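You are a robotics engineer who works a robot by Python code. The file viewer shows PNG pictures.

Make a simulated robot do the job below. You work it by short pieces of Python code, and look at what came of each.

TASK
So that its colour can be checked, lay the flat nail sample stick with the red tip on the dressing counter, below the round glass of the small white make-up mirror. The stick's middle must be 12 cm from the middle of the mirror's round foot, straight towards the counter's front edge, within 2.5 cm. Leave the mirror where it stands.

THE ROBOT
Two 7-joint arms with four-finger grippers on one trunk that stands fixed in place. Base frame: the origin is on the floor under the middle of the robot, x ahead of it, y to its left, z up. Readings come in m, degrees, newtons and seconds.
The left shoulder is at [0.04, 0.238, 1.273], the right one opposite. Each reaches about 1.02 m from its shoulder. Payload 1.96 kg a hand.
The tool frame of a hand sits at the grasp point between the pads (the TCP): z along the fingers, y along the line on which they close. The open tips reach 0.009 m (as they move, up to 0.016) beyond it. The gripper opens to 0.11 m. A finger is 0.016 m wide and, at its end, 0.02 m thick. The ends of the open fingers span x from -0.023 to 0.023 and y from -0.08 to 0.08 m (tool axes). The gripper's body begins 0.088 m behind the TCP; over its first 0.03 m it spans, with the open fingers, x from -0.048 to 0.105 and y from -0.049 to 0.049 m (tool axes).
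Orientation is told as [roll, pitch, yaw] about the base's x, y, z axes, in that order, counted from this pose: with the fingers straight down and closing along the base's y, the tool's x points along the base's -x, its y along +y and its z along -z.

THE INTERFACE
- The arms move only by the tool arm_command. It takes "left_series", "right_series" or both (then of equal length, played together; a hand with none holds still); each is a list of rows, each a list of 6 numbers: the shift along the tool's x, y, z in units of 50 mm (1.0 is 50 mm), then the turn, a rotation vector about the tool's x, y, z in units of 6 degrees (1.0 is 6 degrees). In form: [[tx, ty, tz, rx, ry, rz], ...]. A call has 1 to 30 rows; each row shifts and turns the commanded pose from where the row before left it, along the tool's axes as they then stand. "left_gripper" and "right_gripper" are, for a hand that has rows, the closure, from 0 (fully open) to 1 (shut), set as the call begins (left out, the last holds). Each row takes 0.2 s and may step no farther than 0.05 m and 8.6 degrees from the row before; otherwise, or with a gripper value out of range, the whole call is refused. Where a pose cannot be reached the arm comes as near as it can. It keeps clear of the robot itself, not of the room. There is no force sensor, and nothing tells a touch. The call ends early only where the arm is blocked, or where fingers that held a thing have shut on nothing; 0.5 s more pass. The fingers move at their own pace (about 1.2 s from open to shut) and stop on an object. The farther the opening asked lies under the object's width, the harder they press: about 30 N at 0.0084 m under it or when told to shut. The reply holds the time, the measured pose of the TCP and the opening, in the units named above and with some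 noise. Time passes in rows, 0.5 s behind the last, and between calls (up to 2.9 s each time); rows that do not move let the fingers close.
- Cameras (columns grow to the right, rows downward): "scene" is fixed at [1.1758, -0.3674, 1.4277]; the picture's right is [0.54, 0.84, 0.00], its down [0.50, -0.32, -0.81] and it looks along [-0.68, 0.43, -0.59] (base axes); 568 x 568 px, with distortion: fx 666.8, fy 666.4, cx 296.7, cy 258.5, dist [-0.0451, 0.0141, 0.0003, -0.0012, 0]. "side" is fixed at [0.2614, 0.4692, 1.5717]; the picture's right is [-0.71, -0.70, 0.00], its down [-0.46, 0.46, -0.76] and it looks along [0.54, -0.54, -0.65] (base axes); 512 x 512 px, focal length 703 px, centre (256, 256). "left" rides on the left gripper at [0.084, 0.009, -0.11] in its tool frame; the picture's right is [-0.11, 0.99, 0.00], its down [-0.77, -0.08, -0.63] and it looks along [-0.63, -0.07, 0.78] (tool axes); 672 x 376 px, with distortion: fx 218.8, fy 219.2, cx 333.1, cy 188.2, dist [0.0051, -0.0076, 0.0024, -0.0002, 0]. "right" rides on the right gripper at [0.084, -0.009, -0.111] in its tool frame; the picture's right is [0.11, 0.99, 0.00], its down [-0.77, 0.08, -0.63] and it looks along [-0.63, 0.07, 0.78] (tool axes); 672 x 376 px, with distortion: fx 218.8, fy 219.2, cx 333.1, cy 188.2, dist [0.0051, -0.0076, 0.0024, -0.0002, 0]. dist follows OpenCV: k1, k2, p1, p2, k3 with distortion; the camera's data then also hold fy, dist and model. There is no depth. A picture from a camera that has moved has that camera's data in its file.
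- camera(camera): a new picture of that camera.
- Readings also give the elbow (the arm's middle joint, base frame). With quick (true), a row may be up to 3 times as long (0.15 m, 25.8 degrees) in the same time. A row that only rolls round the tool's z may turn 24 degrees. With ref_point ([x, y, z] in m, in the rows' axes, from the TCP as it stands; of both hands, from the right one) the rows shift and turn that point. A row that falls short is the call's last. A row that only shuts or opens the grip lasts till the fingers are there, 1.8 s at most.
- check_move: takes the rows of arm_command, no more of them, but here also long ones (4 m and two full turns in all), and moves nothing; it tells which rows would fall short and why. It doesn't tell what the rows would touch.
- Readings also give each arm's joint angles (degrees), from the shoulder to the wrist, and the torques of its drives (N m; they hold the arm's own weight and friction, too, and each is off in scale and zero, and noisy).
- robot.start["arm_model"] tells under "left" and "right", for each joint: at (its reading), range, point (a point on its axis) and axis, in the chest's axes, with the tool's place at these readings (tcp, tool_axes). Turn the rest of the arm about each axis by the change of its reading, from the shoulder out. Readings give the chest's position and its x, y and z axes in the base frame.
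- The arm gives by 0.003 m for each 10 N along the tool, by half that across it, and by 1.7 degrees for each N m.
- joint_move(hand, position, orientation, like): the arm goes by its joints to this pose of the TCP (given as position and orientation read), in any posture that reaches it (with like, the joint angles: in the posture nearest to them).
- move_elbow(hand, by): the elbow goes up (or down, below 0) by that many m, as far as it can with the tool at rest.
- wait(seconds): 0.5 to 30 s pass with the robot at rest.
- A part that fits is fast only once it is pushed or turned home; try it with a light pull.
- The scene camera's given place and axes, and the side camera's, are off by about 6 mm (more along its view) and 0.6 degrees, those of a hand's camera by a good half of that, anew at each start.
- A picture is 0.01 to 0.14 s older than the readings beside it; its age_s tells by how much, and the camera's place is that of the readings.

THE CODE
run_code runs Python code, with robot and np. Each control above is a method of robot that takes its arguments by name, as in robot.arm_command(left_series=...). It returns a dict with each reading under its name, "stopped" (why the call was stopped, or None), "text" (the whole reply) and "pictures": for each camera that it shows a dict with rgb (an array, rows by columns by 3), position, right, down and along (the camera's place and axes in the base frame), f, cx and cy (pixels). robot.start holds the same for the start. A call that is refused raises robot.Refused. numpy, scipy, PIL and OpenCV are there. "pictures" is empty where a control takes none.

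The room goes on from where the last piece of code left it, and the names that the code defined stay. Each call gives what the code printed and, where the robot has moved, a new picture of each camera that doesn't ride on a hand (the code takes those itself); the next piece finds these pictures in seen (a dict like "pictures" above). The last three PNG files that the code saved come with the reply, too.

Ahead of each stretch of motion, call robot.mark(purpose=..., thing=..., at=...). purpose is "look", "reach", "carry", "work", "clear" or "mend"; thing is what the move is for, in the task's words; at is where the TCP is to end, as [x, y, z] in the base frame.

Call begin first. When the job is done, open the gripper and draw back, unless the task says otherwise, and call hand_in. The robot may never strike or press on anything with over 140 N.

Request:
begin()

```text
The code runs in /workdir/runs/start0.
t: 0.0
left_position: [0.658, 0.2978, 1.1323]
left_orientation: [-0.1, 0.0, 0.1]
left_opening: 0.1098
left_joint angles: [93.3, 41.6, -82.1, 85.3, 135.4, -124.8, 87.7]
left_joint torques: [30.54, 0.09, 11.6, -1.41, -0.05, 0.45, -0.29]
left_elbow: [0.3922, 0.5076, 1.3003]
right_position: [0.4817, -0.2127, 1.1498]
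right_orientation: [0.1, 0.1, -0.1]
right_opening: 0.11
right_joint angles: [98.7, 46.1, -83.9, 120.4, -119.5, 120.4, -145.5]
right_joint torques: [27.73, -0.43, 10.49, -0.73, 0.25, -0.03, 0.28]
right_elbow: [0.3656, -0.5359, 1.3289]
chest position: [-0.0003, 0.0003, 1.2739]
chest axes: [[1.0, 0.0, 0.0], [0.0, 1.0, 0.0], [0.0, 0.0, 1.0]]
at 0 s; pictures: scene, side
```

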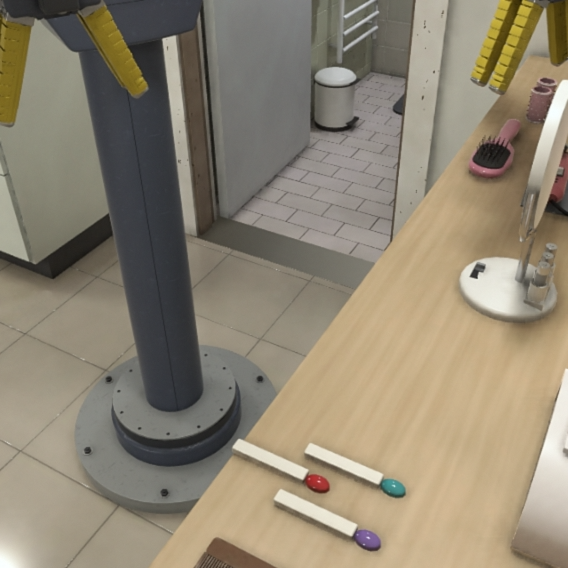

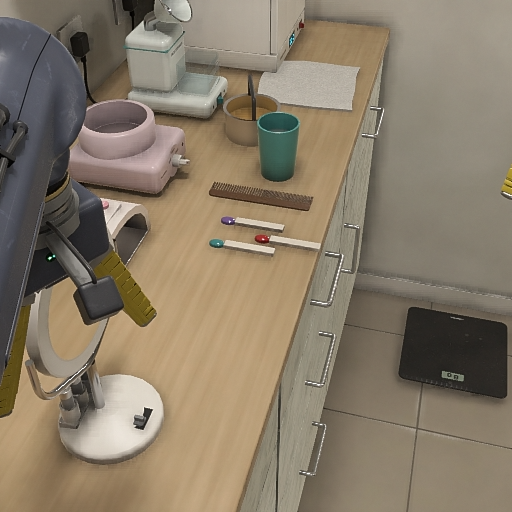

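```python
import numpy as np, cv2
from PIL import Image
print(robot.start.keys())
P={}
for c in ['scene','side','left','right']:
    r=robot.camera(camera=c)
    p=r['pictures'][c]; P[c]=p
    print(c,{k:v for k,v in p.items() if k!='rgb'})
Image.fromarray(P['left']['rgb']).resize((1344,752),Image.LANCZOS).save('l.png')
Image.fromarray(P['right']['rgb']).resize((1344,752),Image.LANCZOS).save('r.png')
print(robot.start['arm_model'])
```

```text
dict_keys(['stopped', 'text', 't', 'left_position', 'left_orientation', 'left_opening', 'left_joint angles', 'left_joint torques', 'left_elbow', 'right_position', 'right_orientation', 'right_opening', 'right_joint angles', 'right_joint torques', 'right_elbow', 'chest position', 'chest axes', 'pictures', 'arm_model'])
scene {'position': array([ 1.1758, -0.3674,  1.4277]), 'right': array([0.538 , 0.8429, 0.    ]), 'down': array([ 0.4991, -0.3186, -0.8059]), 'along': array([-0.6793,  0.4335, -0.5921]), 'f': 666.8, 'cx': 296.7, 'cy': 258.5, 'fy': 666.4, 'dist': array([-0.0451,  0.0141,  0.0003, -0.0012,  0.    ]), 'model': 'radial', 'age_s': 0.034}
side {'position': array([0.2614, 0.4692, 1.5717]), 'right': array([-0.7105, -0.7037,  0.    ]), 'down': array([-0.4552,  0.4596, -0.7626]), 'along': array([ 0.5366, -0.5418, -0.6469]), 'f': 703.4, 'cx': 256.0, 'cy': 256.0, 'age_s': 0.035}
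left {'position': array([0.5731, 0.3051, 1.2425]), 'right': array([ 0.107 ,  0.9943, -0.0011]), 'down': array([ 0.771 , -0.0823,  0.6315]), 'along': array([ 0.6278, -0.0684, -0.7754]), 'f': 218.8, 'cx': 333.1, 'cy': 188.2, 'fy': 219.2, 'dist': array([ 0.0051, -0.0076,  0.0024, -0.0002,  0.    ]), 'model': 'radial', 'age_s': 0.032}
right {'position': array([ 0.4001, -0.2232,  1.2599]), 'right': array([-0.1032,  0.9946,  0.001 ]), 'down': array([0.7733, 0.0797, 0.629 ]), 'along': array([ 0.6256,  0.0656, -0.7774]), 'f': 218.8, 'cx': 333.1, 'cy': 188.2, 'fy': 219.2, 'dist': array([ 0.0051, -0.0076,  0.0024, -0.0002,  0.    ]), 'model': 'radial', 'age_s': 0.024}
{'left': {'at': [93.33, 41.65, -82.12, 85.3, 135.4, -124.79, 87.73], 'range': [[-66.0, 170.0], [-23.0, 147.0], [-147.0, 147.0], [2.0, 144.0], [-164.0, 164.0], [-164.0, 164.0], [-172.0, 172.0]], 'point': [[0.04, 0.1611, 0.0], [0.04, 0.2383, 0.0], [0.139, 0.3265, 0.0058], [0.3916, 0.5079, 0.025], [0.4922, 0.4567, 0.0456], [0.6577, 0.2972, 0.0872], [0.6577, 0.2972, 0.0322]], 'axis': [[0.0, -1.0, 0.0], [-0.0581, 0.0, 0.9983], [-0.746, -0.6646, -0.0434], [0.1486, -0.1025, -0.9836], [-0.7082, 0.6832, -0.1781], [-0.8655, -0.0347, 0.4997], [-0.0005, 0.0001, 1.0]], 'slides': [False, False, False, False, False, False, False], 'tcp': [0.6578, 0.2971, -0.1407], 'tool_axes': [[-1.0, -0.0006, -0.0005], [-0.0006, 1.0, -0.0001], [0.0005, -0.0001, -1.0]]}, 'right': {'at': [98.73, 46.06, -83.94, 120.44, -119.49, 120.38, -145.48], 'range': [[-66.0, 170.0], [-23.0, 147.0], [-147.0, 147.0], [2.0, 144.0], [-164.0, 164.0], [-164.0, 164.0], [-172.0, 172.0]], 'point': [[0.04, -0.1611, 0.0], [0.04, -0.2383, 0.0], [0.1311, -0.3339, 0.014], [0.3664, -0.5341, 0.0536], [0.4249, -0.4376, 0.0745], [0.483, -0.2134, 0.105], [0.483, -0.2133, 0.05]], 'axis':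 [[0.0, -1.0, 0.0], [0.1517, 0.0, -0.9884], [0.6859, -0.72, 0.1053], [-0.226, -0.0732, 0.9714], [0.2488, 0.9598, 0.1303], [-0.4891, 0.7156, -0.4987], [-0.0009, 0.0015, -1.0]], 'slides': [False, False, False, False, False, False, False], 'tcp': [0.4828, -0.2131, -0.1229], 'tool_axes': [[-1.0, 0.0029, 0.0009], [0.0029, 1.0, 0.0015], [-0.0009, 0.0015, -1.0]]}}
at 0 s; pictures: l.png, r.png
```

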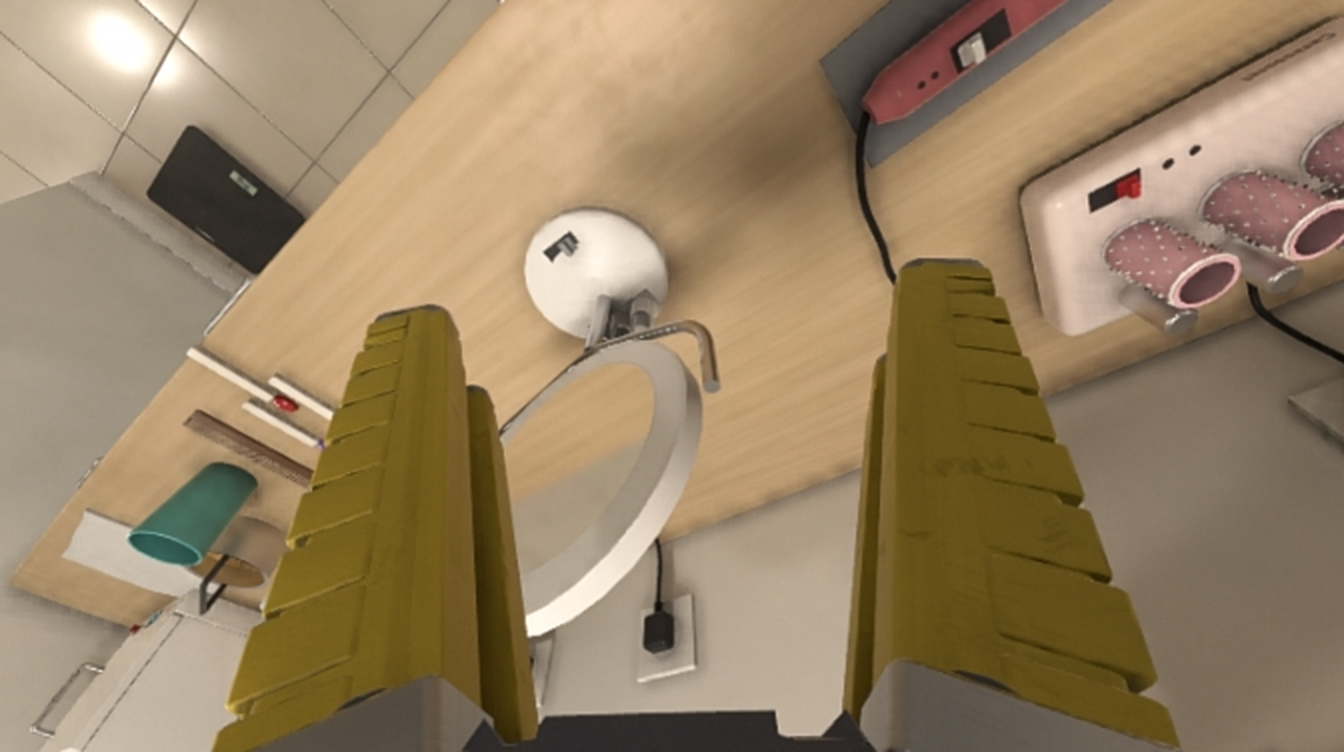

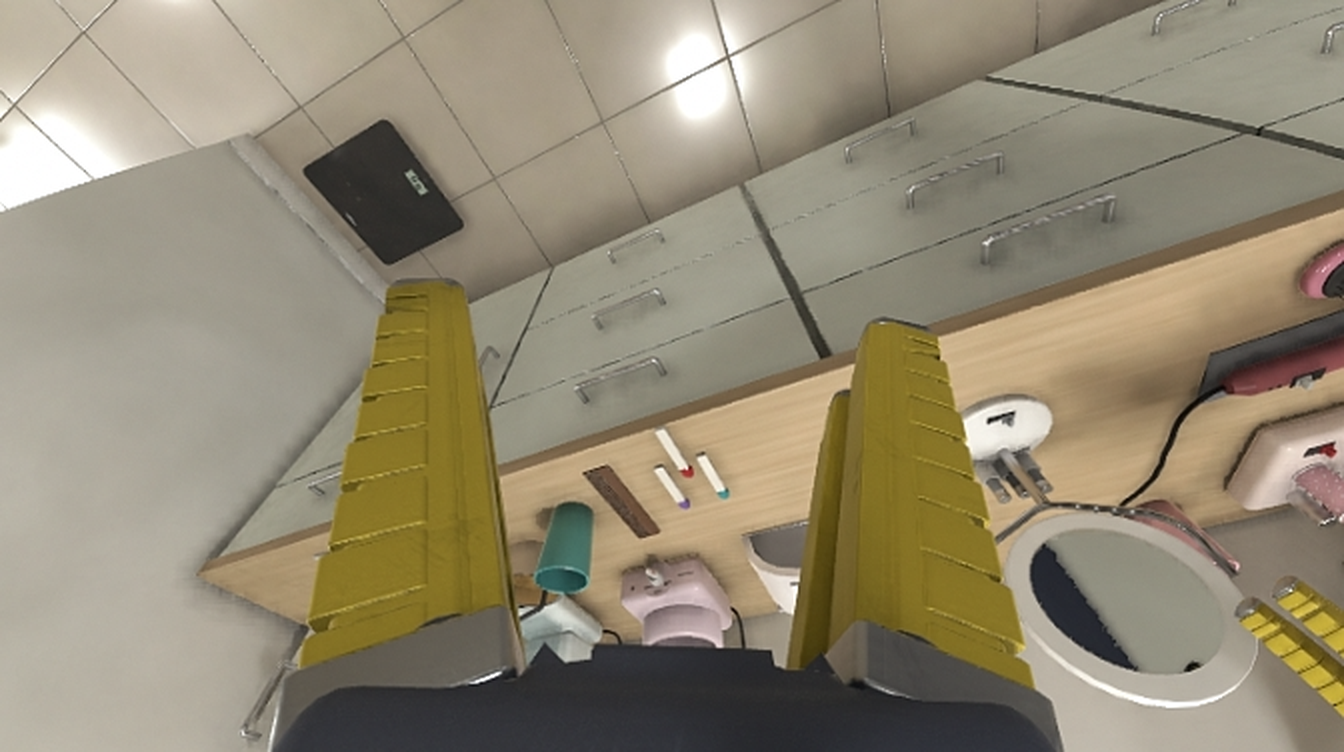

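```python
def crop(p,box,s,name):
    im=Image.fromarray(p['rgb']).crop(box); im=im.resize((im.width*s,im.height*s),Image.BICUBIC); im.save(name)
crop(P['scene'],(210,420,430,568),5,'a.png')
crop(P['side'],(195,195,335,275),8,'b.png')
crop(P['scene'],(430,200,568,340),7,'c.png')
```

```text
at 0 s; pictures: a.png, b.png, c.png
```

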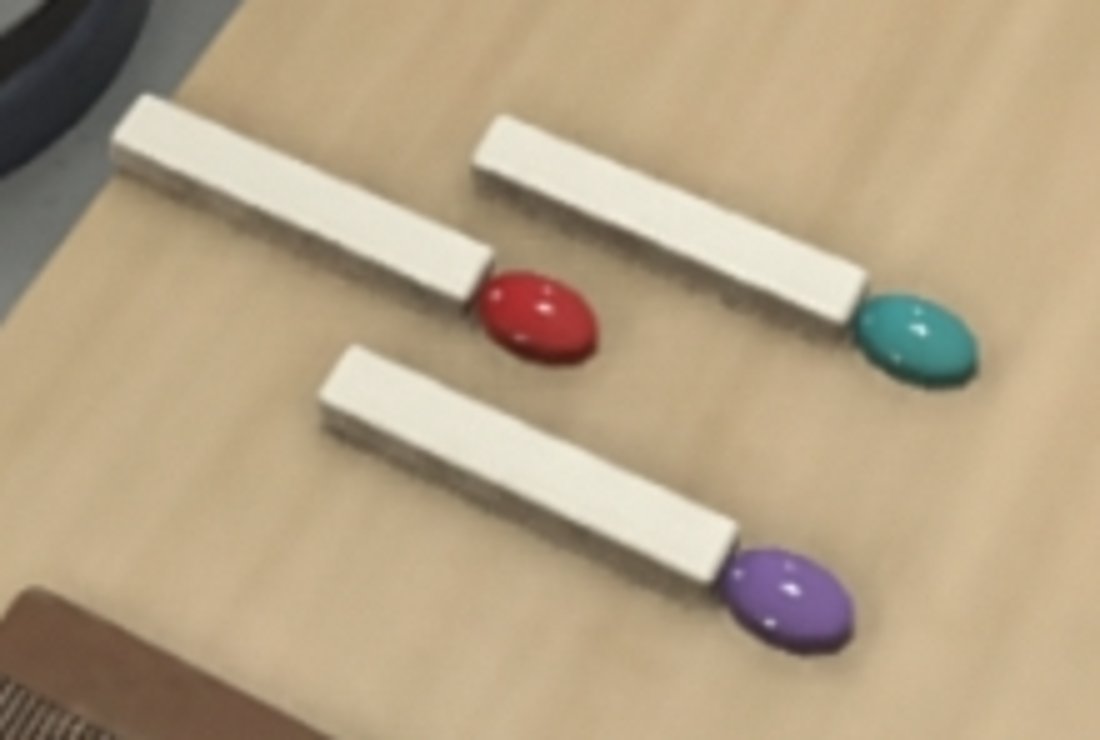

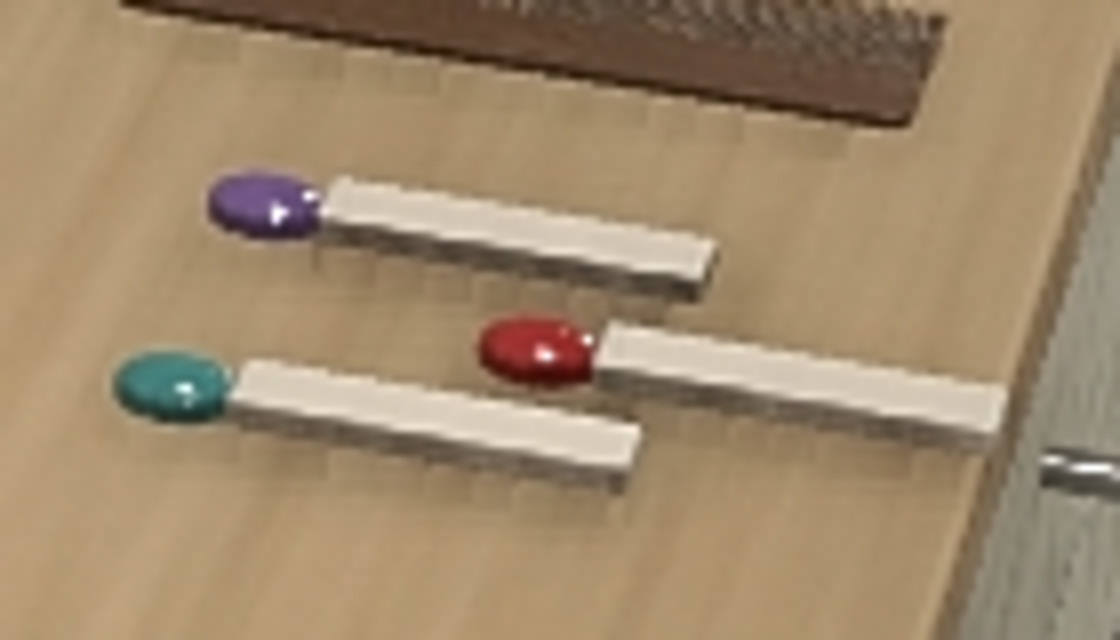

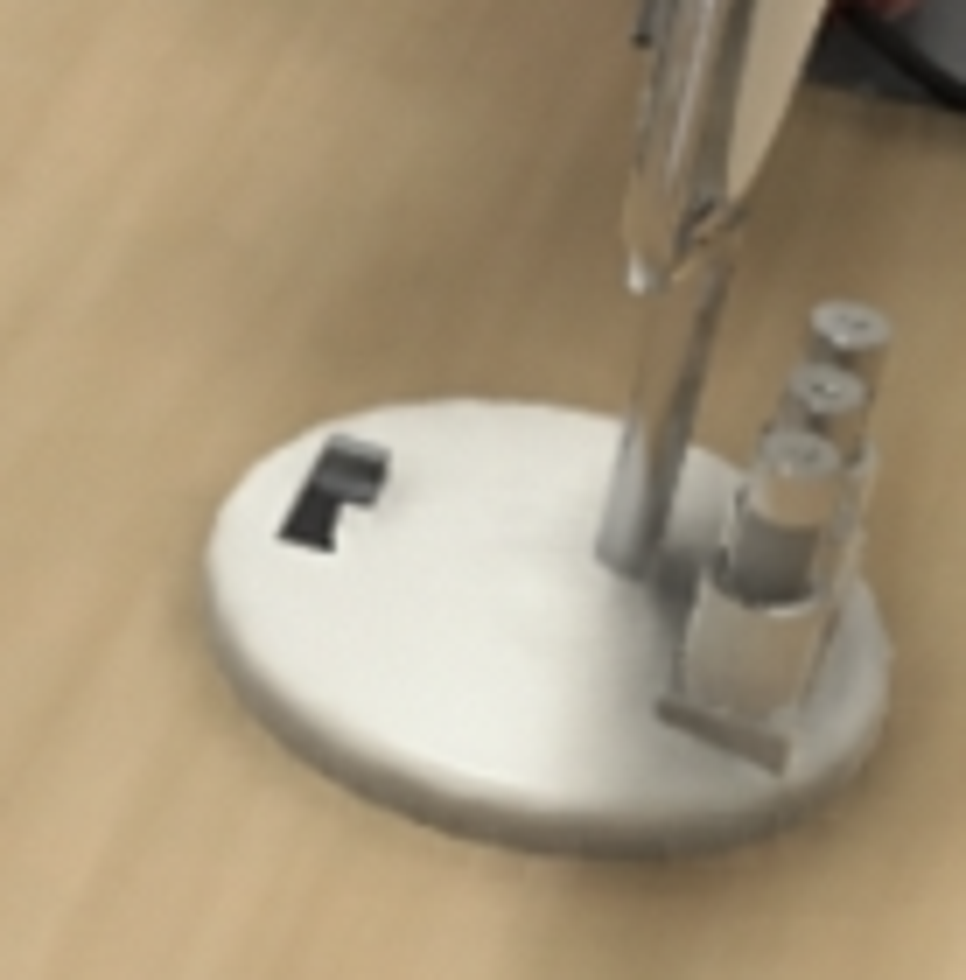

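```python
crop(P['side'],(10,270,190,480),5,'a.png')
crop(P['left'],(80,90,380,260),4,'b.png')
crop(P['right'],(300,180,560,280),5,'c.png')
```

```text
at 0 s; pictures: a.png, b.png, c.png
```

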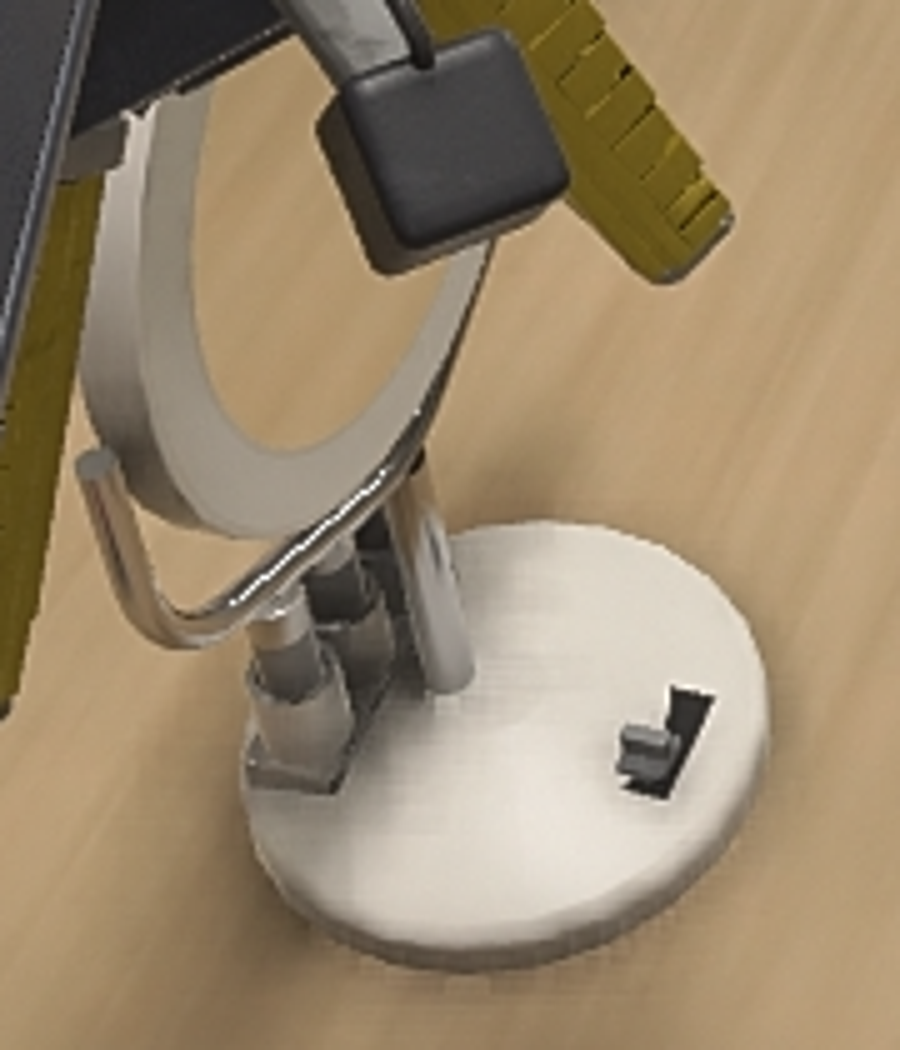

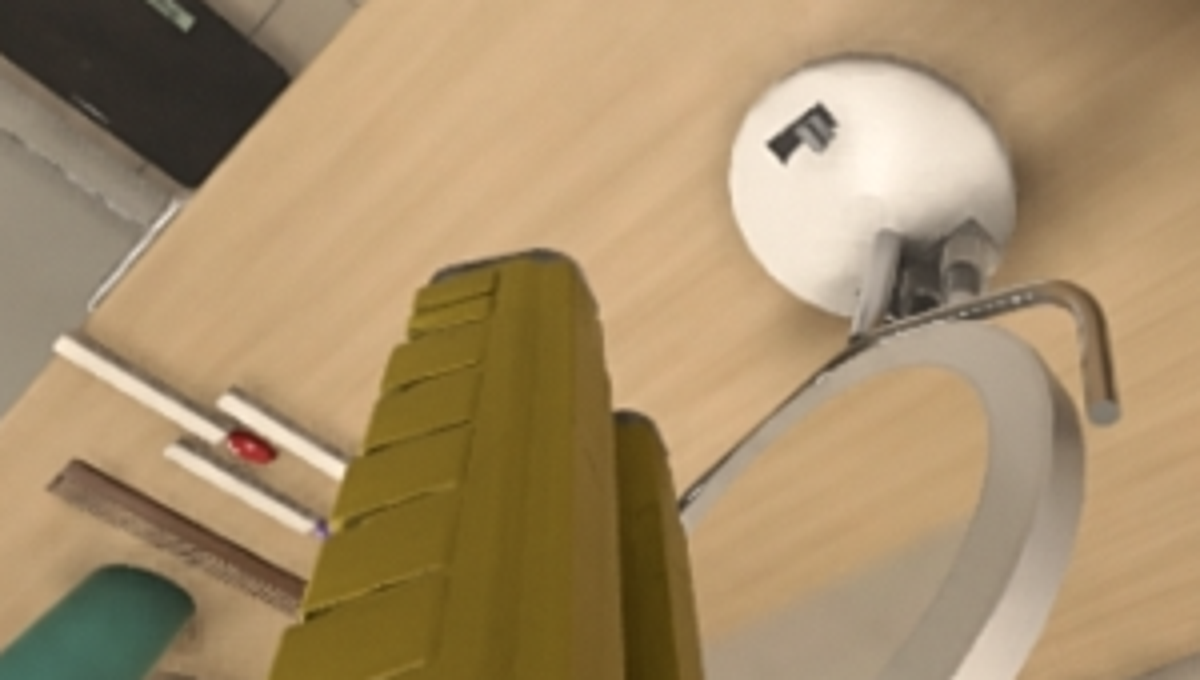

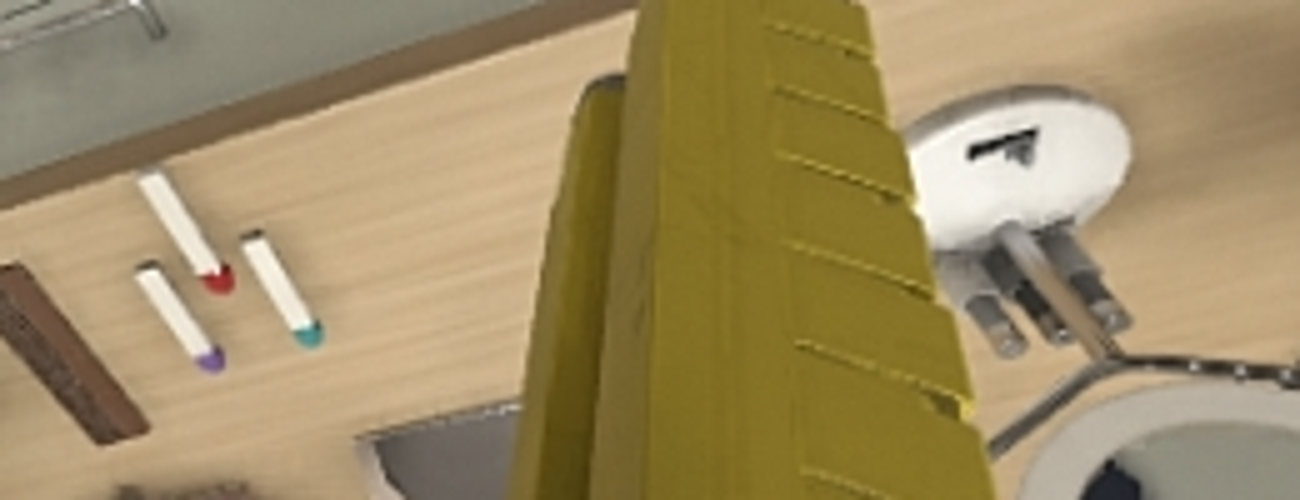

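```python
def ray(p,uv):
    K=np.array([[p['f'],0,p['cx']],[0,p.get('fy',p['f']),p['cy']],[0,0,1.]])
    d=np.array(p.get('dist',np.zeros(5)),float)
    n=cv2.undistortPoints(np.array(uv,float).reshape(1,1,2),K,d).ravel()
    v=n[0]*p['right']+n[1]*p['down']+p['along']
    return np.array(p['position']),v/np.linalg.norm(v)
def proj(p,X):
    X=np.atleast_2d(X)-p['position']
    c=np.stack([X@p['right'],X@p['down'],X@p['along']],1)
    K=np.array([[p['f'],0,p['cx']],[0,p.get('fy',p['f']),p['cy']],[0,0,1.]])
    d=np.array(p.get('dist',np.zeros(5)),float)
    return cv2.projectPoints(c,np.zeros(3),np.zeros(3),K,d)[0].reshape(-1,2)
def tri(obs):
    A=np.zeros((3,3));b=np.zeros(3);R=[]
    for p,uv in obs:
        o,v=ray(p,uv);M=np.eye(3)-np.outer(v,v);A+=M;b+=M@o;R.append((o,M))
    X=np.linalg.solve(A,b)
    return X,[round(float(np.linalg.norm(M@(X-o))),4) for o,M in R]
def onz(p,uv,z):
    o,v=ray(p,uv);return o+v*(z-o[2])/v[2]
def un(box,s): return lambda x,y:(box[0]+x/s-.5,box[1]+y/s-.5)
sc=un((210,420),5); si=un((195,195),8); sc2=un((430,200),7); si2=un((10,270),5); le=un((80,90),4); ri=un((300,180),5)
pts={
'red_end':dict(scene=sc(130,115),side=si(1001,410),left=le(60,345),right=ri(149,178)),
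'red_neck':dict(scene=sc(478,274),side=si(604,343),left=le(223,436),right=ri(207,271)),
'red_tip':dict(scene=sc(539,315),side=si(537,350),left=le(252,447),right=ri(219,279)),
'teal_end':dict(scene=sc(488,138),side=si(635,446),left=le(224,400),right=ri(253,241)),
'teal_neck':dict(scene=sc(855,297),side=si(240,381),right=ri(302,325)),
'teal_tip':dict(scene=sc(917,338),side=si(172,386),right=ri(311,334)),
'pur_end':dict(scene=sc(338,372),side=si(708,261),left=le(171,451),right=ri(147,273)),
'pur_neck':dict(scene=sc(723,552),side=si(332,198),right=ri(202,352)),
'pur_tip':dict(scene=sc(789,598),side=si(265,205),right=ri(211,360)),
'sw_corner':dict(scene=sc2(278,541),side=si2(715,695),left=le(766,146),right=ri(967,149)),
'post':dict(scene=sc2(628,557),side=si2(448,678),left=le(889,240),right=ri(1008,232)),
}
for k,o in pts.items():
    X,e=tri([(P[c],uv) for c,uv in o.items()]);X2,e2=tri([(P[c],o[c]) for c in['scene','side']])
    print(k,X.round(4),e,X2.round(4),e2)
```

```text
red_end [ 0.7794 -0.1921  0.8879] [0.0052, 0.0027, 0.006, 0.003] [ 0.7804 -0.1905  0.8843] [0.0023, 0.0023]
red_neck [ 0.8479 -0.1545  0.8862] [0.0054, 0.002, 0.0062, 0.0027] [ 0.8494 -0.1522  0.8839] [0.0023, 0.0023]
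red_tip [ 0.8593 -0.1475  0.8823] [0.0051, 0.0022, 0.0063, 0.002] [ 0.8609 -0.1456  0.8795] [0.0022, 0.0022]
teal_end [ 0.8223 -0.1351  0.8869] [0.0053, 0.0021, 0.0056, 0.0019] [ 0.8235 -0.1333  0.8841] [0.0027, 0.0027]
teal_neck [ 0.8931 -0.0956  0.8841] [0.0029, 0.0029, 0.0016] [ 0.8922 -0.0946  0.8834] [0.0027, 0.0027]
teal_tip [ 0.9048 -0.0886  0.8804] [0.0021, 0.0029, 0.0016] [ 0.904  -0.088   0.8793] [0.0023, 0.0023]
pur_end [ 0.852  -0.1873  0.8872] [0.005, 0.0029, 0.0058, 0.0023] [ 0.8531 -0.1858  0.8834] [0.0024, 0.0024]
pur_neck [ 0.9223 -0.1483  0.8845] [0.0028, 0.0032, 0.0016] [ 0.9216 -0.1476  0.8834] [0.0028, 0.0028]
pur_tip [ 0.9344 -0.1416  0.8804] [0.0021, 0.003, 0.0019] [ 0.9335 -0.1409  0.8789] [0.0023, 0.0023]
sw_corner [0.7163 0.1868 0.8933] [0.0056, 0.0017, 0.0049, 0.003] [0.7169 0.1889 0.8939] [0.0035, 0.0035]
post [0.7614 0.2306 0.9   ] [0.0053, 0.0023, 0.0043, 0.0032] [0.7614 0.2327 0.9006] [0.0035, 0.0035]
at 0 s; pictures: none, as the robot has not moved
```

```python
def ortho(p,z,x0,x1,y0,y1,res):
    xs=np.arange(x1,x0,-res);ys=np.arange(y1,y0,-res)
    X,Y=np.meshgrid(xs,ys,indexing='ij')
    uv=proj(p,np.stack([X.ravel(),Y.ravel(),np.full(X.size,z)],1)).astype(np.float32)
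    im=cv2.remap(p['rgb'],uv[:,0].reshape(X.shape),uv[:,1].reshape(X.shape),cv2.INTER_CUBIC)
    im=np.ascontiguousarray(im)
    for x in np.arange(np.ceil(x0/.05)*.05,x1,.05):
        for y in np.arange(np.ceil(y0/.05)*.05,y1,.05):
            cv2.circle(im,(int(round((y1-y)/res)),int(round((x1-x)/res))),1,(0,0,255),-1)
    return im
for c,n in zip(['scene','side','left'],'abc'):
    Image.fromarray(ortho(P[c],0.877,0.45,1.0,-0.3,0.45,0.0007)).save(n+'.png')
from scipy.spatial.transform import Rotation as Ro
R0=np.diag([-1.,1,-1])
def Rof(o): return Ro.from_euler('xyz',o,degrees=True).as_matrix()@R0
def rows_from(p,R,poses):
    out=[]
    for q,S in poses:
        out.append(list(R.T@(np.array(q)-p)/0.05)+list(np.degrees(Ro.from_matrix(R.T@S).as_rotvec())/6));p=np.array(q);R=S
    return [[float(a) for a in r] for r in out]
st=robot.start
p=np.array(st['right_position']);R=Rof(st['right_orientation'])
for z in [0.89]:
    r=robot.check_move(right_series=rows_from(p,R,[([0.808,-0.176,1.0],Rof([0,0,29])),([0.808,-0.176,z],Rof([0,0,29]))]))
    print(r['text'])
```

```text
right hand would fall short: row 1, 2 (row 1: joint 7 at its end (1 is at the shoulder); short by 0.152 m and 12.0 degrees; another posture of the arm reaches the last pose)
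at 0 s; pictures: scene, side, a.png, b.png, c.png
```

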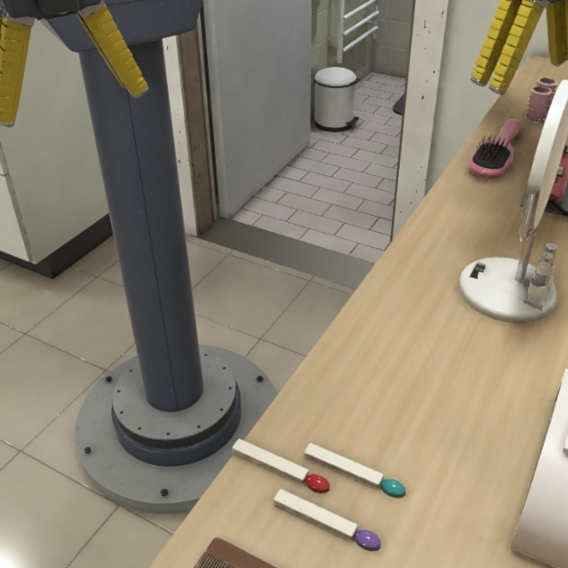

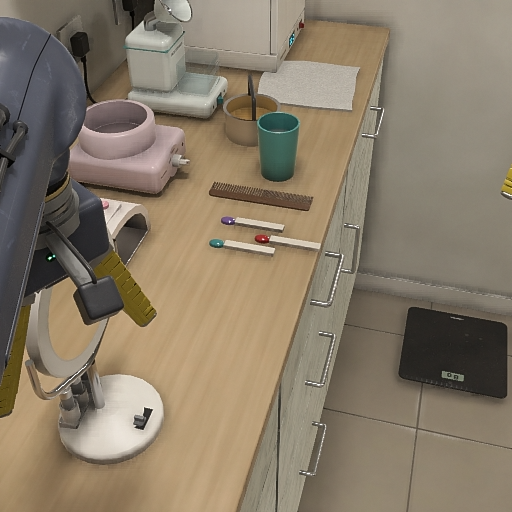

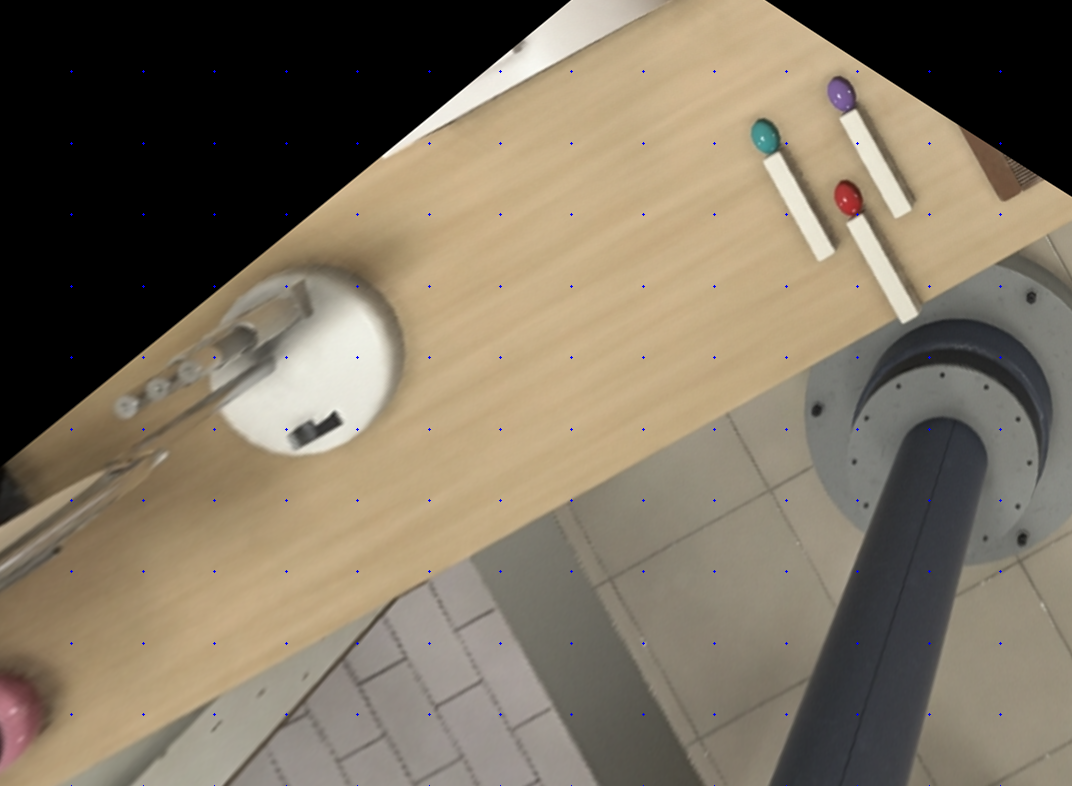

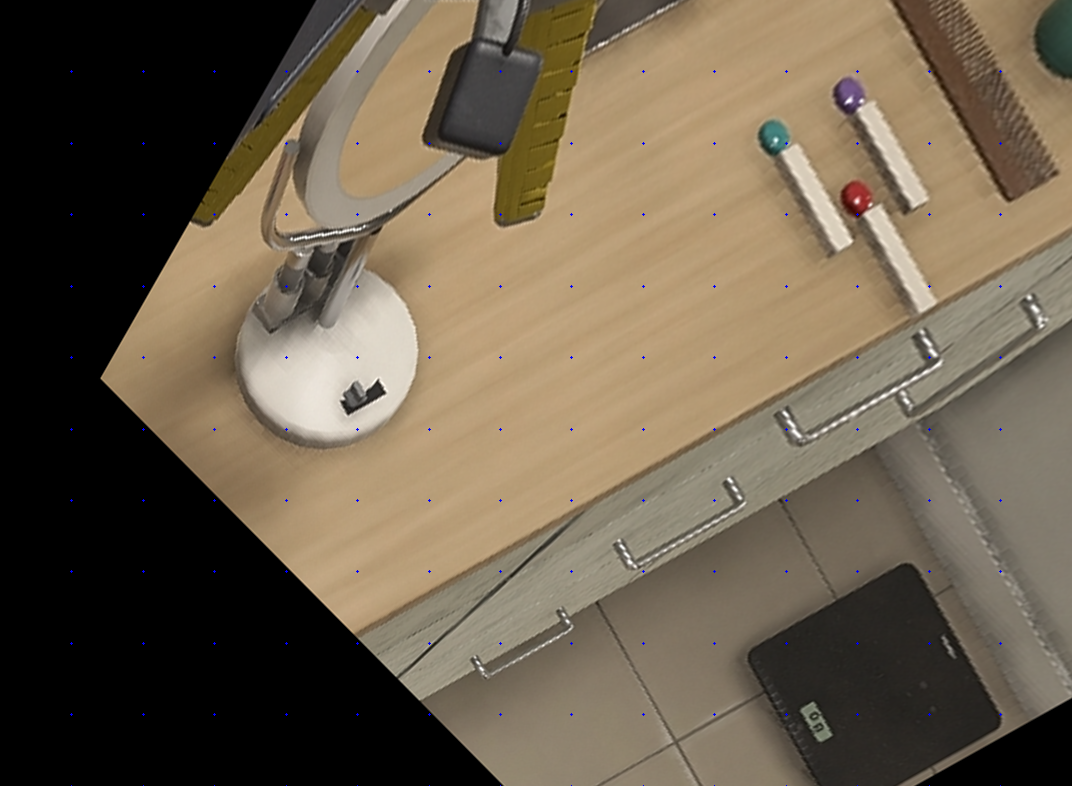

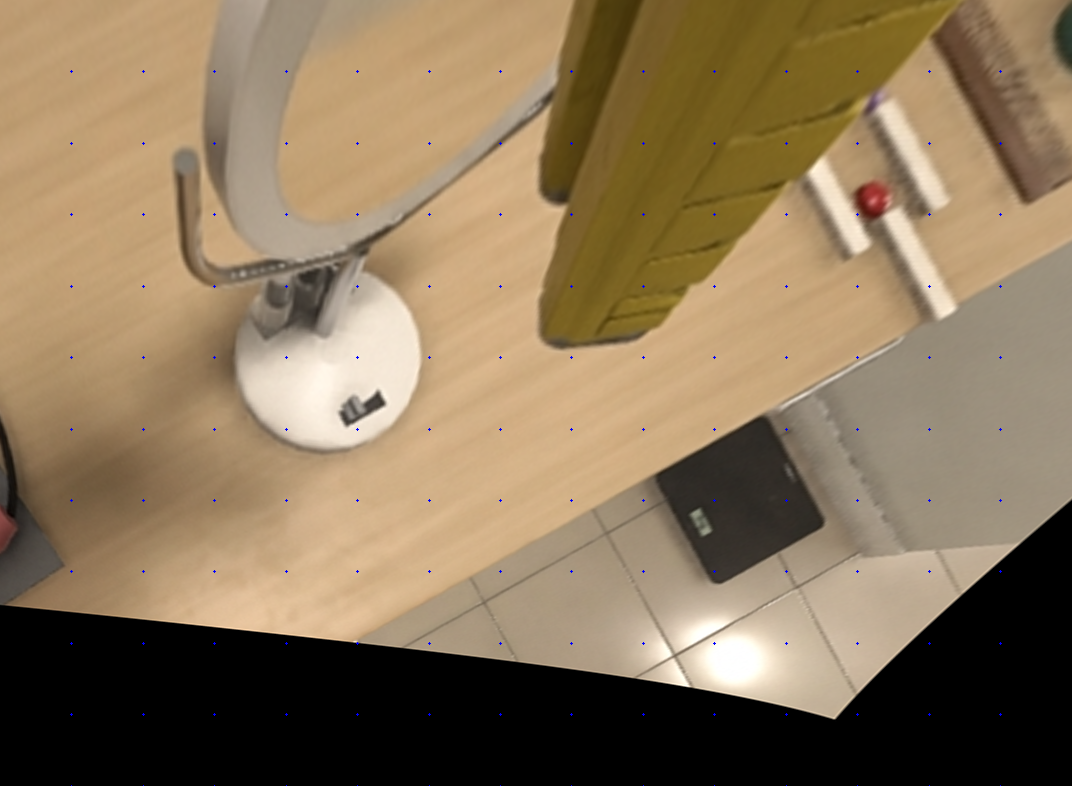

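```python
from scipy.optimize import least_squares
CH=np.array(st['chest position'])
def fk(hand,q):
    m=st['arm_model'][hand];R=np.eye(3);t=np.zeros(3);pts=[]
    for i in range(7):
        a=np.array(m['axis'][i]);a=a/np.linalg.norm(a);pt=np.array(m['point'][i])
        pts.append(R@pt+t+CH)
        Ri=Ro.from_rotvec(a*np.radians(q[i]-m['at'][i])).as_matrix()
        t=t+R@(pt-Ri@pt);R=R@Ri
    return R@np.array(m['tcp'])+t+CH,R@np.array(m['tool_axes']).T,np.array(pts)
def ik(hand,p,R,q0):
    m=st['arm_model'][hand];lo,hi=np.array(m['range']).T
    def f(q):
        a,b,_=fk(hand,q)
        return np.r_[(a-p)*1000,np.degrees(Ro.from_matrix(R.T@b).as_rotvec())*3,(q-q0)*0.002]
    s=least_squares(f,np.clip(q0,lo+.1,hi-.1),bounds=(lo,hi),max_nfev=100)
    return s.x,np.linalg.norm(s.fun[:6])
q0=np.array(st['right_joint angles'])
rng=np.random.default_rng(0)
for yaw in [29,-151]:
    print('yaw',yaw)
    for k in range(10):
        qq=q0+(rng.normal(size=7)*[15,15,30,20,90,100,100] if k else 0)
        q,e=ik('right',np.array([0.808,-0.176,0.893]),Rof([0,0,yaw]),qq)
        if e<1 or k==0: print(q.round(0),round(e,2),fk('right',q)[2][3].round(3))
for yaw in [-151]:
    r=robot.check_move(right_series=rows_from(p,R,[([0.808,-0.176,1.0],Rof([0,0,yaw])),([0.808,-0.176,0.89],Rof([0,0,yaw])),([0.79,-0.16,0.96],Rof([0,0,yaw])),([0.64,0.16,0.95],Rof([0,0,-61])),([0.64,0.16,0.89],Rof([0,0,-61]))]))
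    print(r['text'])
```

```text
yaw 29
[  95.   13. -134.   60.  -90.   56. -172.] 51.69 [ 0.477 -0.312  1.287]
[  73.    2.  -51.   20. -164.  104.  132.] 0.0 [ 0.47  -0.229  1.166]
[  74.    3.  -58.   20.   88. -102.   17.] 0.0 [ 0.471 -0.232  1.17 ]
[ 70.  -7.  18.  20. 126. 109. 117.] 0.0 [ 0.465 -0.192  1.156]
yaw -151
[  77.    4.  -80.   20. -132.   97.  -43.] 0.0 [ 0.474 -0.237  1.182]
[ 71.  -9.  29.  20. 116. 107. -64.] 0.0 [ 0.465 -0.186  1.159]
[  73.    2.  -48.   20.   79. -105. -163.] 0.0 [ 0.47  -0.228  1.165]
[  73.    2.  -51.   20. -164.  104.  -48.] 0.0 [ 0.47  -0.23   1.166]
[  83.    3. -120.   20.  -89.   87.  -40.] 0.01 [ 0.478 -0.233  1.204]
[  78.    4.  -83.   20. -129.   97.  -42.] 0.0 [ 0.474 -0.237  1.183]
[  80.    4.  -96.   20. -115.   93.  -41.] 0.0 [ 0.476 -0.237  1.191]
[  81.    4. -103.   20. -107.   91.  -40.] 0.01 [ 0.476 -0.237  1.195]
[  73.    2.  -51.   20. -164.  104.  -48.] 0.0 [ 0.47  -0.23   1.166]
every row is in reach
at 0 s; pictures: scene, side
```

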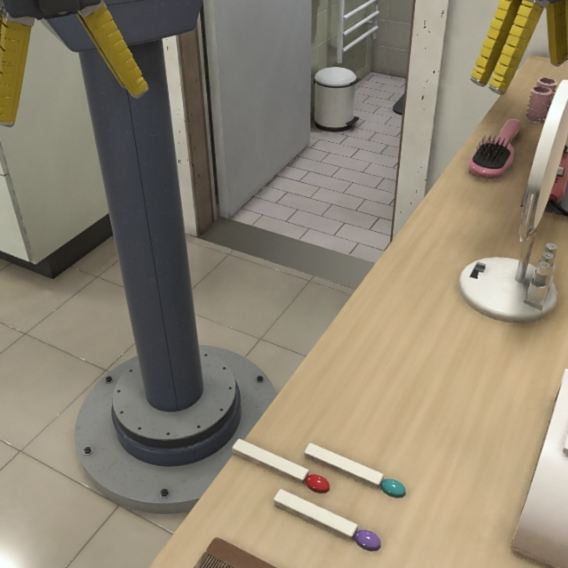

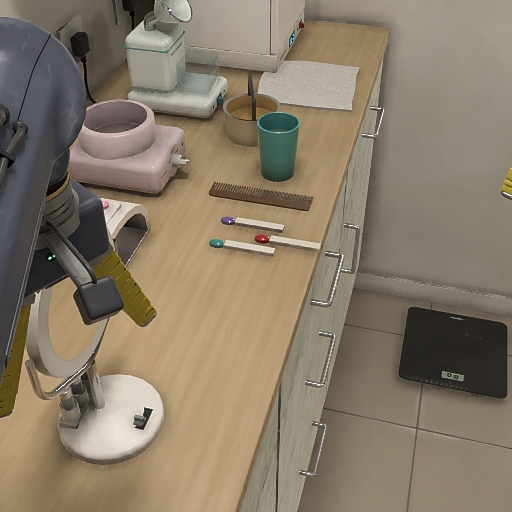

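```python
def prof(n,ramp=3):
    w=np.array([min(1,(i+.7)/(ramp+.7),(n-i-.3)/(ramp+.7)) for i in range(n)]);return np.cumsum(w)/w.sum()
def meas(hand,n=4):
    rs=[robot.camera(camera=hand) for _ in range(n)]
    p=np.mean([r[hand+'_position'] for r in rs],0)
    R=Ro.from_matrix([Rof(r[hand+'_orientation']) for r in rs]).mean().as_matrix()
    pic=dict(rs[-1]['pictures'][hand])
    for k in ['position','right','down','along']: pic[k]=np.mean([r['pictures'][hand][k] for r in rs],0)
    pic['rgb']=np.mean([r['pictures'][hand]['rgb'] for r in rs],0).round().astype(np.uint8)
    pic['tcp']=p;pic['R']=R
    return p,R,pic,rs
def show(r,h='right'):
    print(r['t'],r['stopped'],[r[h+k] for k in ['_position','_orientation','_opening','_joint angles','_joint torques']])
pl,Rl,L0,_=meas('left');pr,Rr,Rt0,_=meas('right')
tl=np.array([0.54,0.43,1.16])
rowsL=rows_from(pl,Rl,[(pl+(tl-pl)*s,Rl) for s in prof(7,2)])
hov=np.array([0.807,-0.1765,0.96])
poses=[]
for s in prof(23,3):
    q=pr+(hov-pr)*np.array([1-(1-s)**1.4,1-(1-s)**1.4,s**1.5]);poses.append((q,Rof([0,0,-151*s])))
rowsR=rows_from(pr,Rr,poses)
print(np.abs(np.array(rowsR)).max(0))
c1=robot.check_move(left_series=rowsL)['text'];c2=robot.check_move(right_series=rowsR)['text'];print(c1,c2)
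if 'every row' in c1 and 'every row' in c2:
    robot.mark(purpose='clear',thing='place in front of the make-up mirror (left hand out of the way)',at=tl.tolist())
    r=robot.arm_command(left_series=rowsL);show(r,'left')
    robot.mark(purpose='reach',thing='nail sample stick with the red tip',at=hov.tolist())
    r=robot.arm_command(right_series=rowsR,right_gripper=0.66);show(r)
    cmd=(hov.copy(),Rof([0,0,-151]))
    _,_,L1,_=meas('left');p1,R1,Rt1,rs=meas('right')
    print(p1)
    crop(L1,(0,0,672,376),2,'l.png');crop(Rt1,(0,0,672,376),2,'r.png')
```

```text
Traceback (most recent call last):
  File "code7", line 15, in <module>
    pl,Rl,L0,_=meas('left');pr,Rr,Rt0,_=meas('right')
               ~~~~^^^^^^^^
  File "code7", line 6, in meas
    p=np.mean([r[hand+'_position'] for r in rs],0)
               ~^^^^^^^^^^^^^^^^^^
KeyError: 'left_position'
at 0 s; pictures: none, as the robot has not moved
```

```python
r=robot.camera(camera='right');print(r.keys(),r['text'])
for i in range(3):
    x=robot.camera(camera='right')['pictures']['right'];print(x['position'],x['along'],x['rgb'][100,100])
```

```text
dict_keys(['stopped', 'text', 'taken', 'pictures']) taken
[ 0.4001 -0.2232  1.2599] [ 0.6256  0.0656 -0.7774] [152 147 133]
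[ 0.4001 -0.2232  1.2599] [ 0.6256  0.0656 -0.7774] [144 139 126]
[ 0.4001 -0.2232  1.2599] [ 0.6256  0.0656 -0.7774] [150 146 132]
at 0 s; pictures: none, as the robot has not moved
```

```python
def snap(c,n=4):
    rs=[robot.camera(camera=c)['pictures'][c] for _ in range(n)]
    pic=dict(rs[-1]);pic['rgb']=np.mean([r['rgb'] for r in rs],0).round().astype(np.uint8);return pic
S0=snap('scene');D0=snap('side');L0=snap('left');Rt0=snap('right')
pl=np.array([0.6578,0.2975,1.1327]);Rl=Rof([0,0,0]);pr=np.array([0.4825,-0.2128,1.1505]);Rr=Rof([0.05,0.05,-0.1])
tl=np.array([0.54,0.43,1.16])
rowsL=rows_from(pl,Rl,[(pl+(tl-pl)*s,Rl) for s in prof(7,2)])
hov=np.array([0.807,-0.1765,0.96])
poses=[]
for s in np.clip(prof(23,3),0,1):
    q=pr+(hov-pr)*np.array([1-(1-s)**1.4,1-(1-s)**1.4,s**1.5]);poses.append((q,Rof([0,0,-151*s])))
rowsR=rows_from(pr,Rr,poses)
print(np.abs(np.array(rowsR)).max(0))
c1=robot.check_move(left_series=rowsL)['text'];c2=robot.check_move(right_series=rowsR)['text'];print(c1,c2)
if 'every row' in c1 and 'every row' in c2:
    robot.mark(purpose='clear',thing='place in front of the make-up mirror',at=tl.tolist())
    rl=robot.arm_command(left_series=rowsL);show(rl,'left')
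    robot.mark(purpose='reach',thing='nail sample stick with the red tip',at=hov.tolist())
    r1=robot.arm_command(right_series=rowsR,right_gripper=0.66);show(r1)
    cmd=(hov.copy(),Rof([0,0,-151]))
    L1=snap('left');Rt1=snap('right');S1=snap('scene');D1=snap('side')
    crop(L1,(0,0,672,376),2,'l.png');crop(Rt1,(0,0,672,376),2,'r.png')
```

```text
[0.42537842 0.34338966 0.27516466 0.00823507 0.00843083 1.27382581]
every row is in reach every row is in reach
1.8 None [[0.5385, 0.4295, 1.1601], [0.0, -0.2, 0.0], 0.1098, [98.6, 63.9, -84.0, 103.1, 142.6, -128.0, 85.9], [23.05, -2.88, 12.99, -1.37, 0.26, 0.61, -0.21]]
6.8 None [[0.808, -0.1766, 0.9595], [0.0, -0.1, -150.9], 0.0388, [80.4, 8.6, -76.1, 31.1, -139.6, 107.1, -41.7], [41.32, 2.03, 5.68, 3.4, 0.13, -0.13, 0.36]]
at 7 s; pictures: scene, side, l.png, r.png
```

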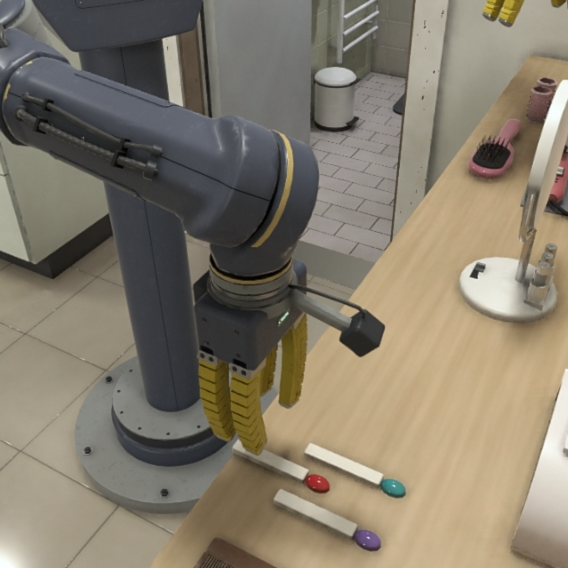

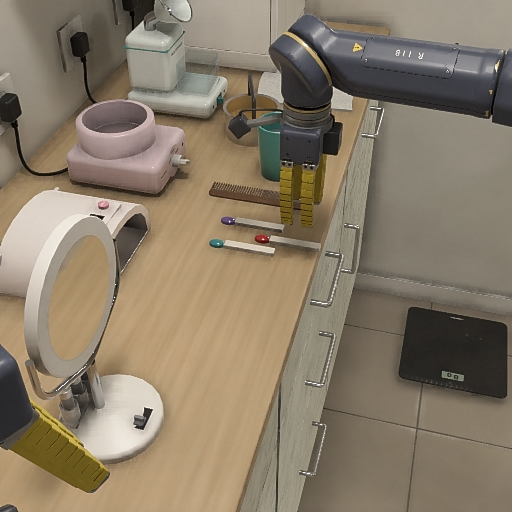

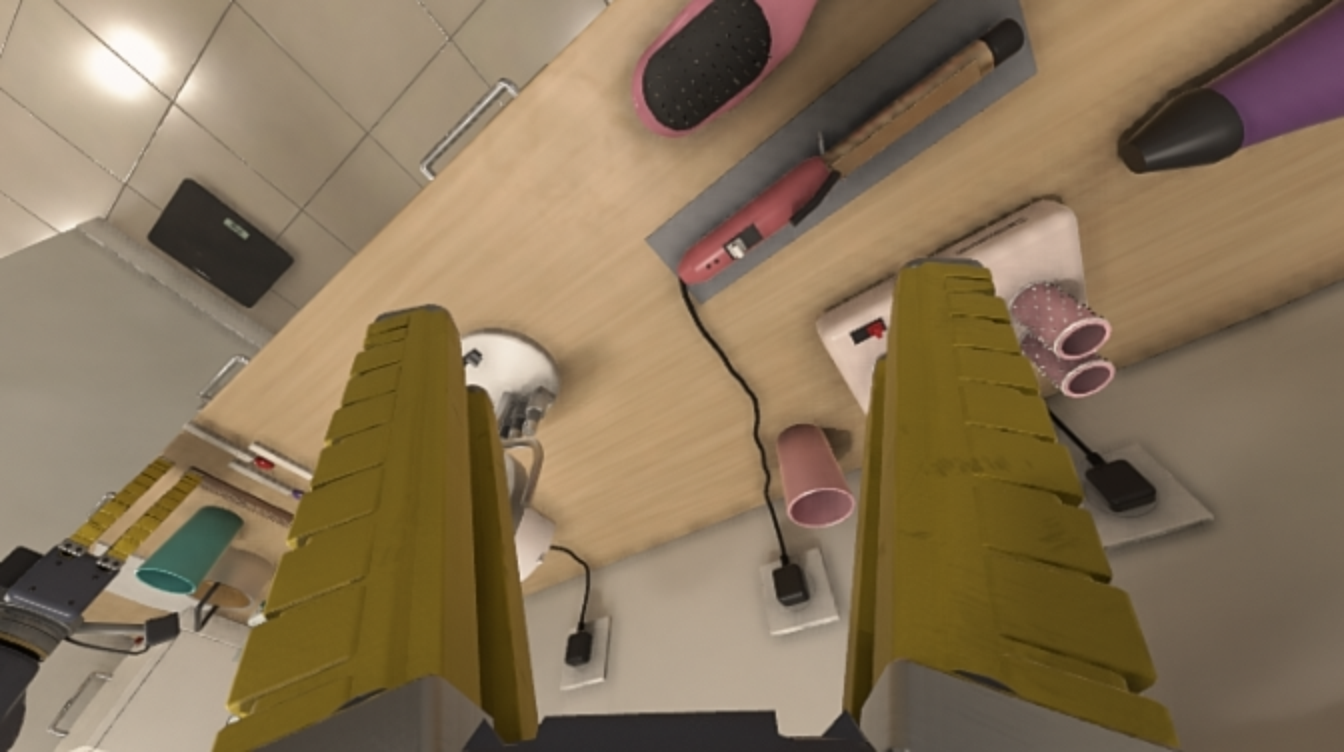

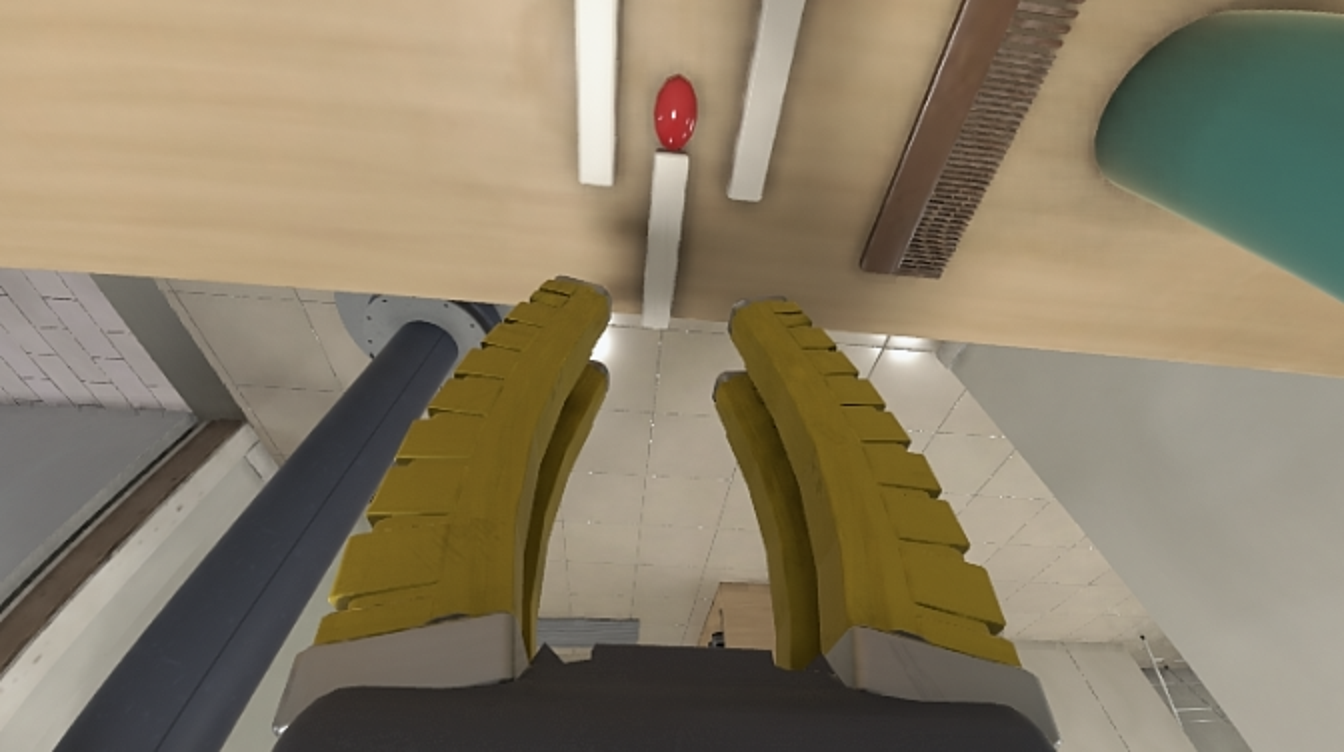

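```python
crop(S1,(185,340,345,500),7,'a.png')
crop(D1,(245,160,345,260),10,'b.png')
crop(Rt1,(250,20,450,220),5,'c.png')
print({k:v for k,v in Rt1.items() if k!='rgb'})
```

```text
{'position': array([ 0.8767, -0.1273,  1.0693]), 'right': array([ 0.5782, -0.8159,  0.    ]), 'down': array([-0.6325, -0.4481,  0.6318]), 'along': array([-0.5155, -0.3653, -0.7751]), 'f': 218.8, 'cx': 333.1, 'cy': 188.2, 'fy': 219.2, 'dist': array([ 0.0051, -0.0076,  0.0024, -0.0002,  0.    ]), 'model': 'radial', 'age_s': 0.03}
at 7 s; pictures: a.png, b.png, c.png
```

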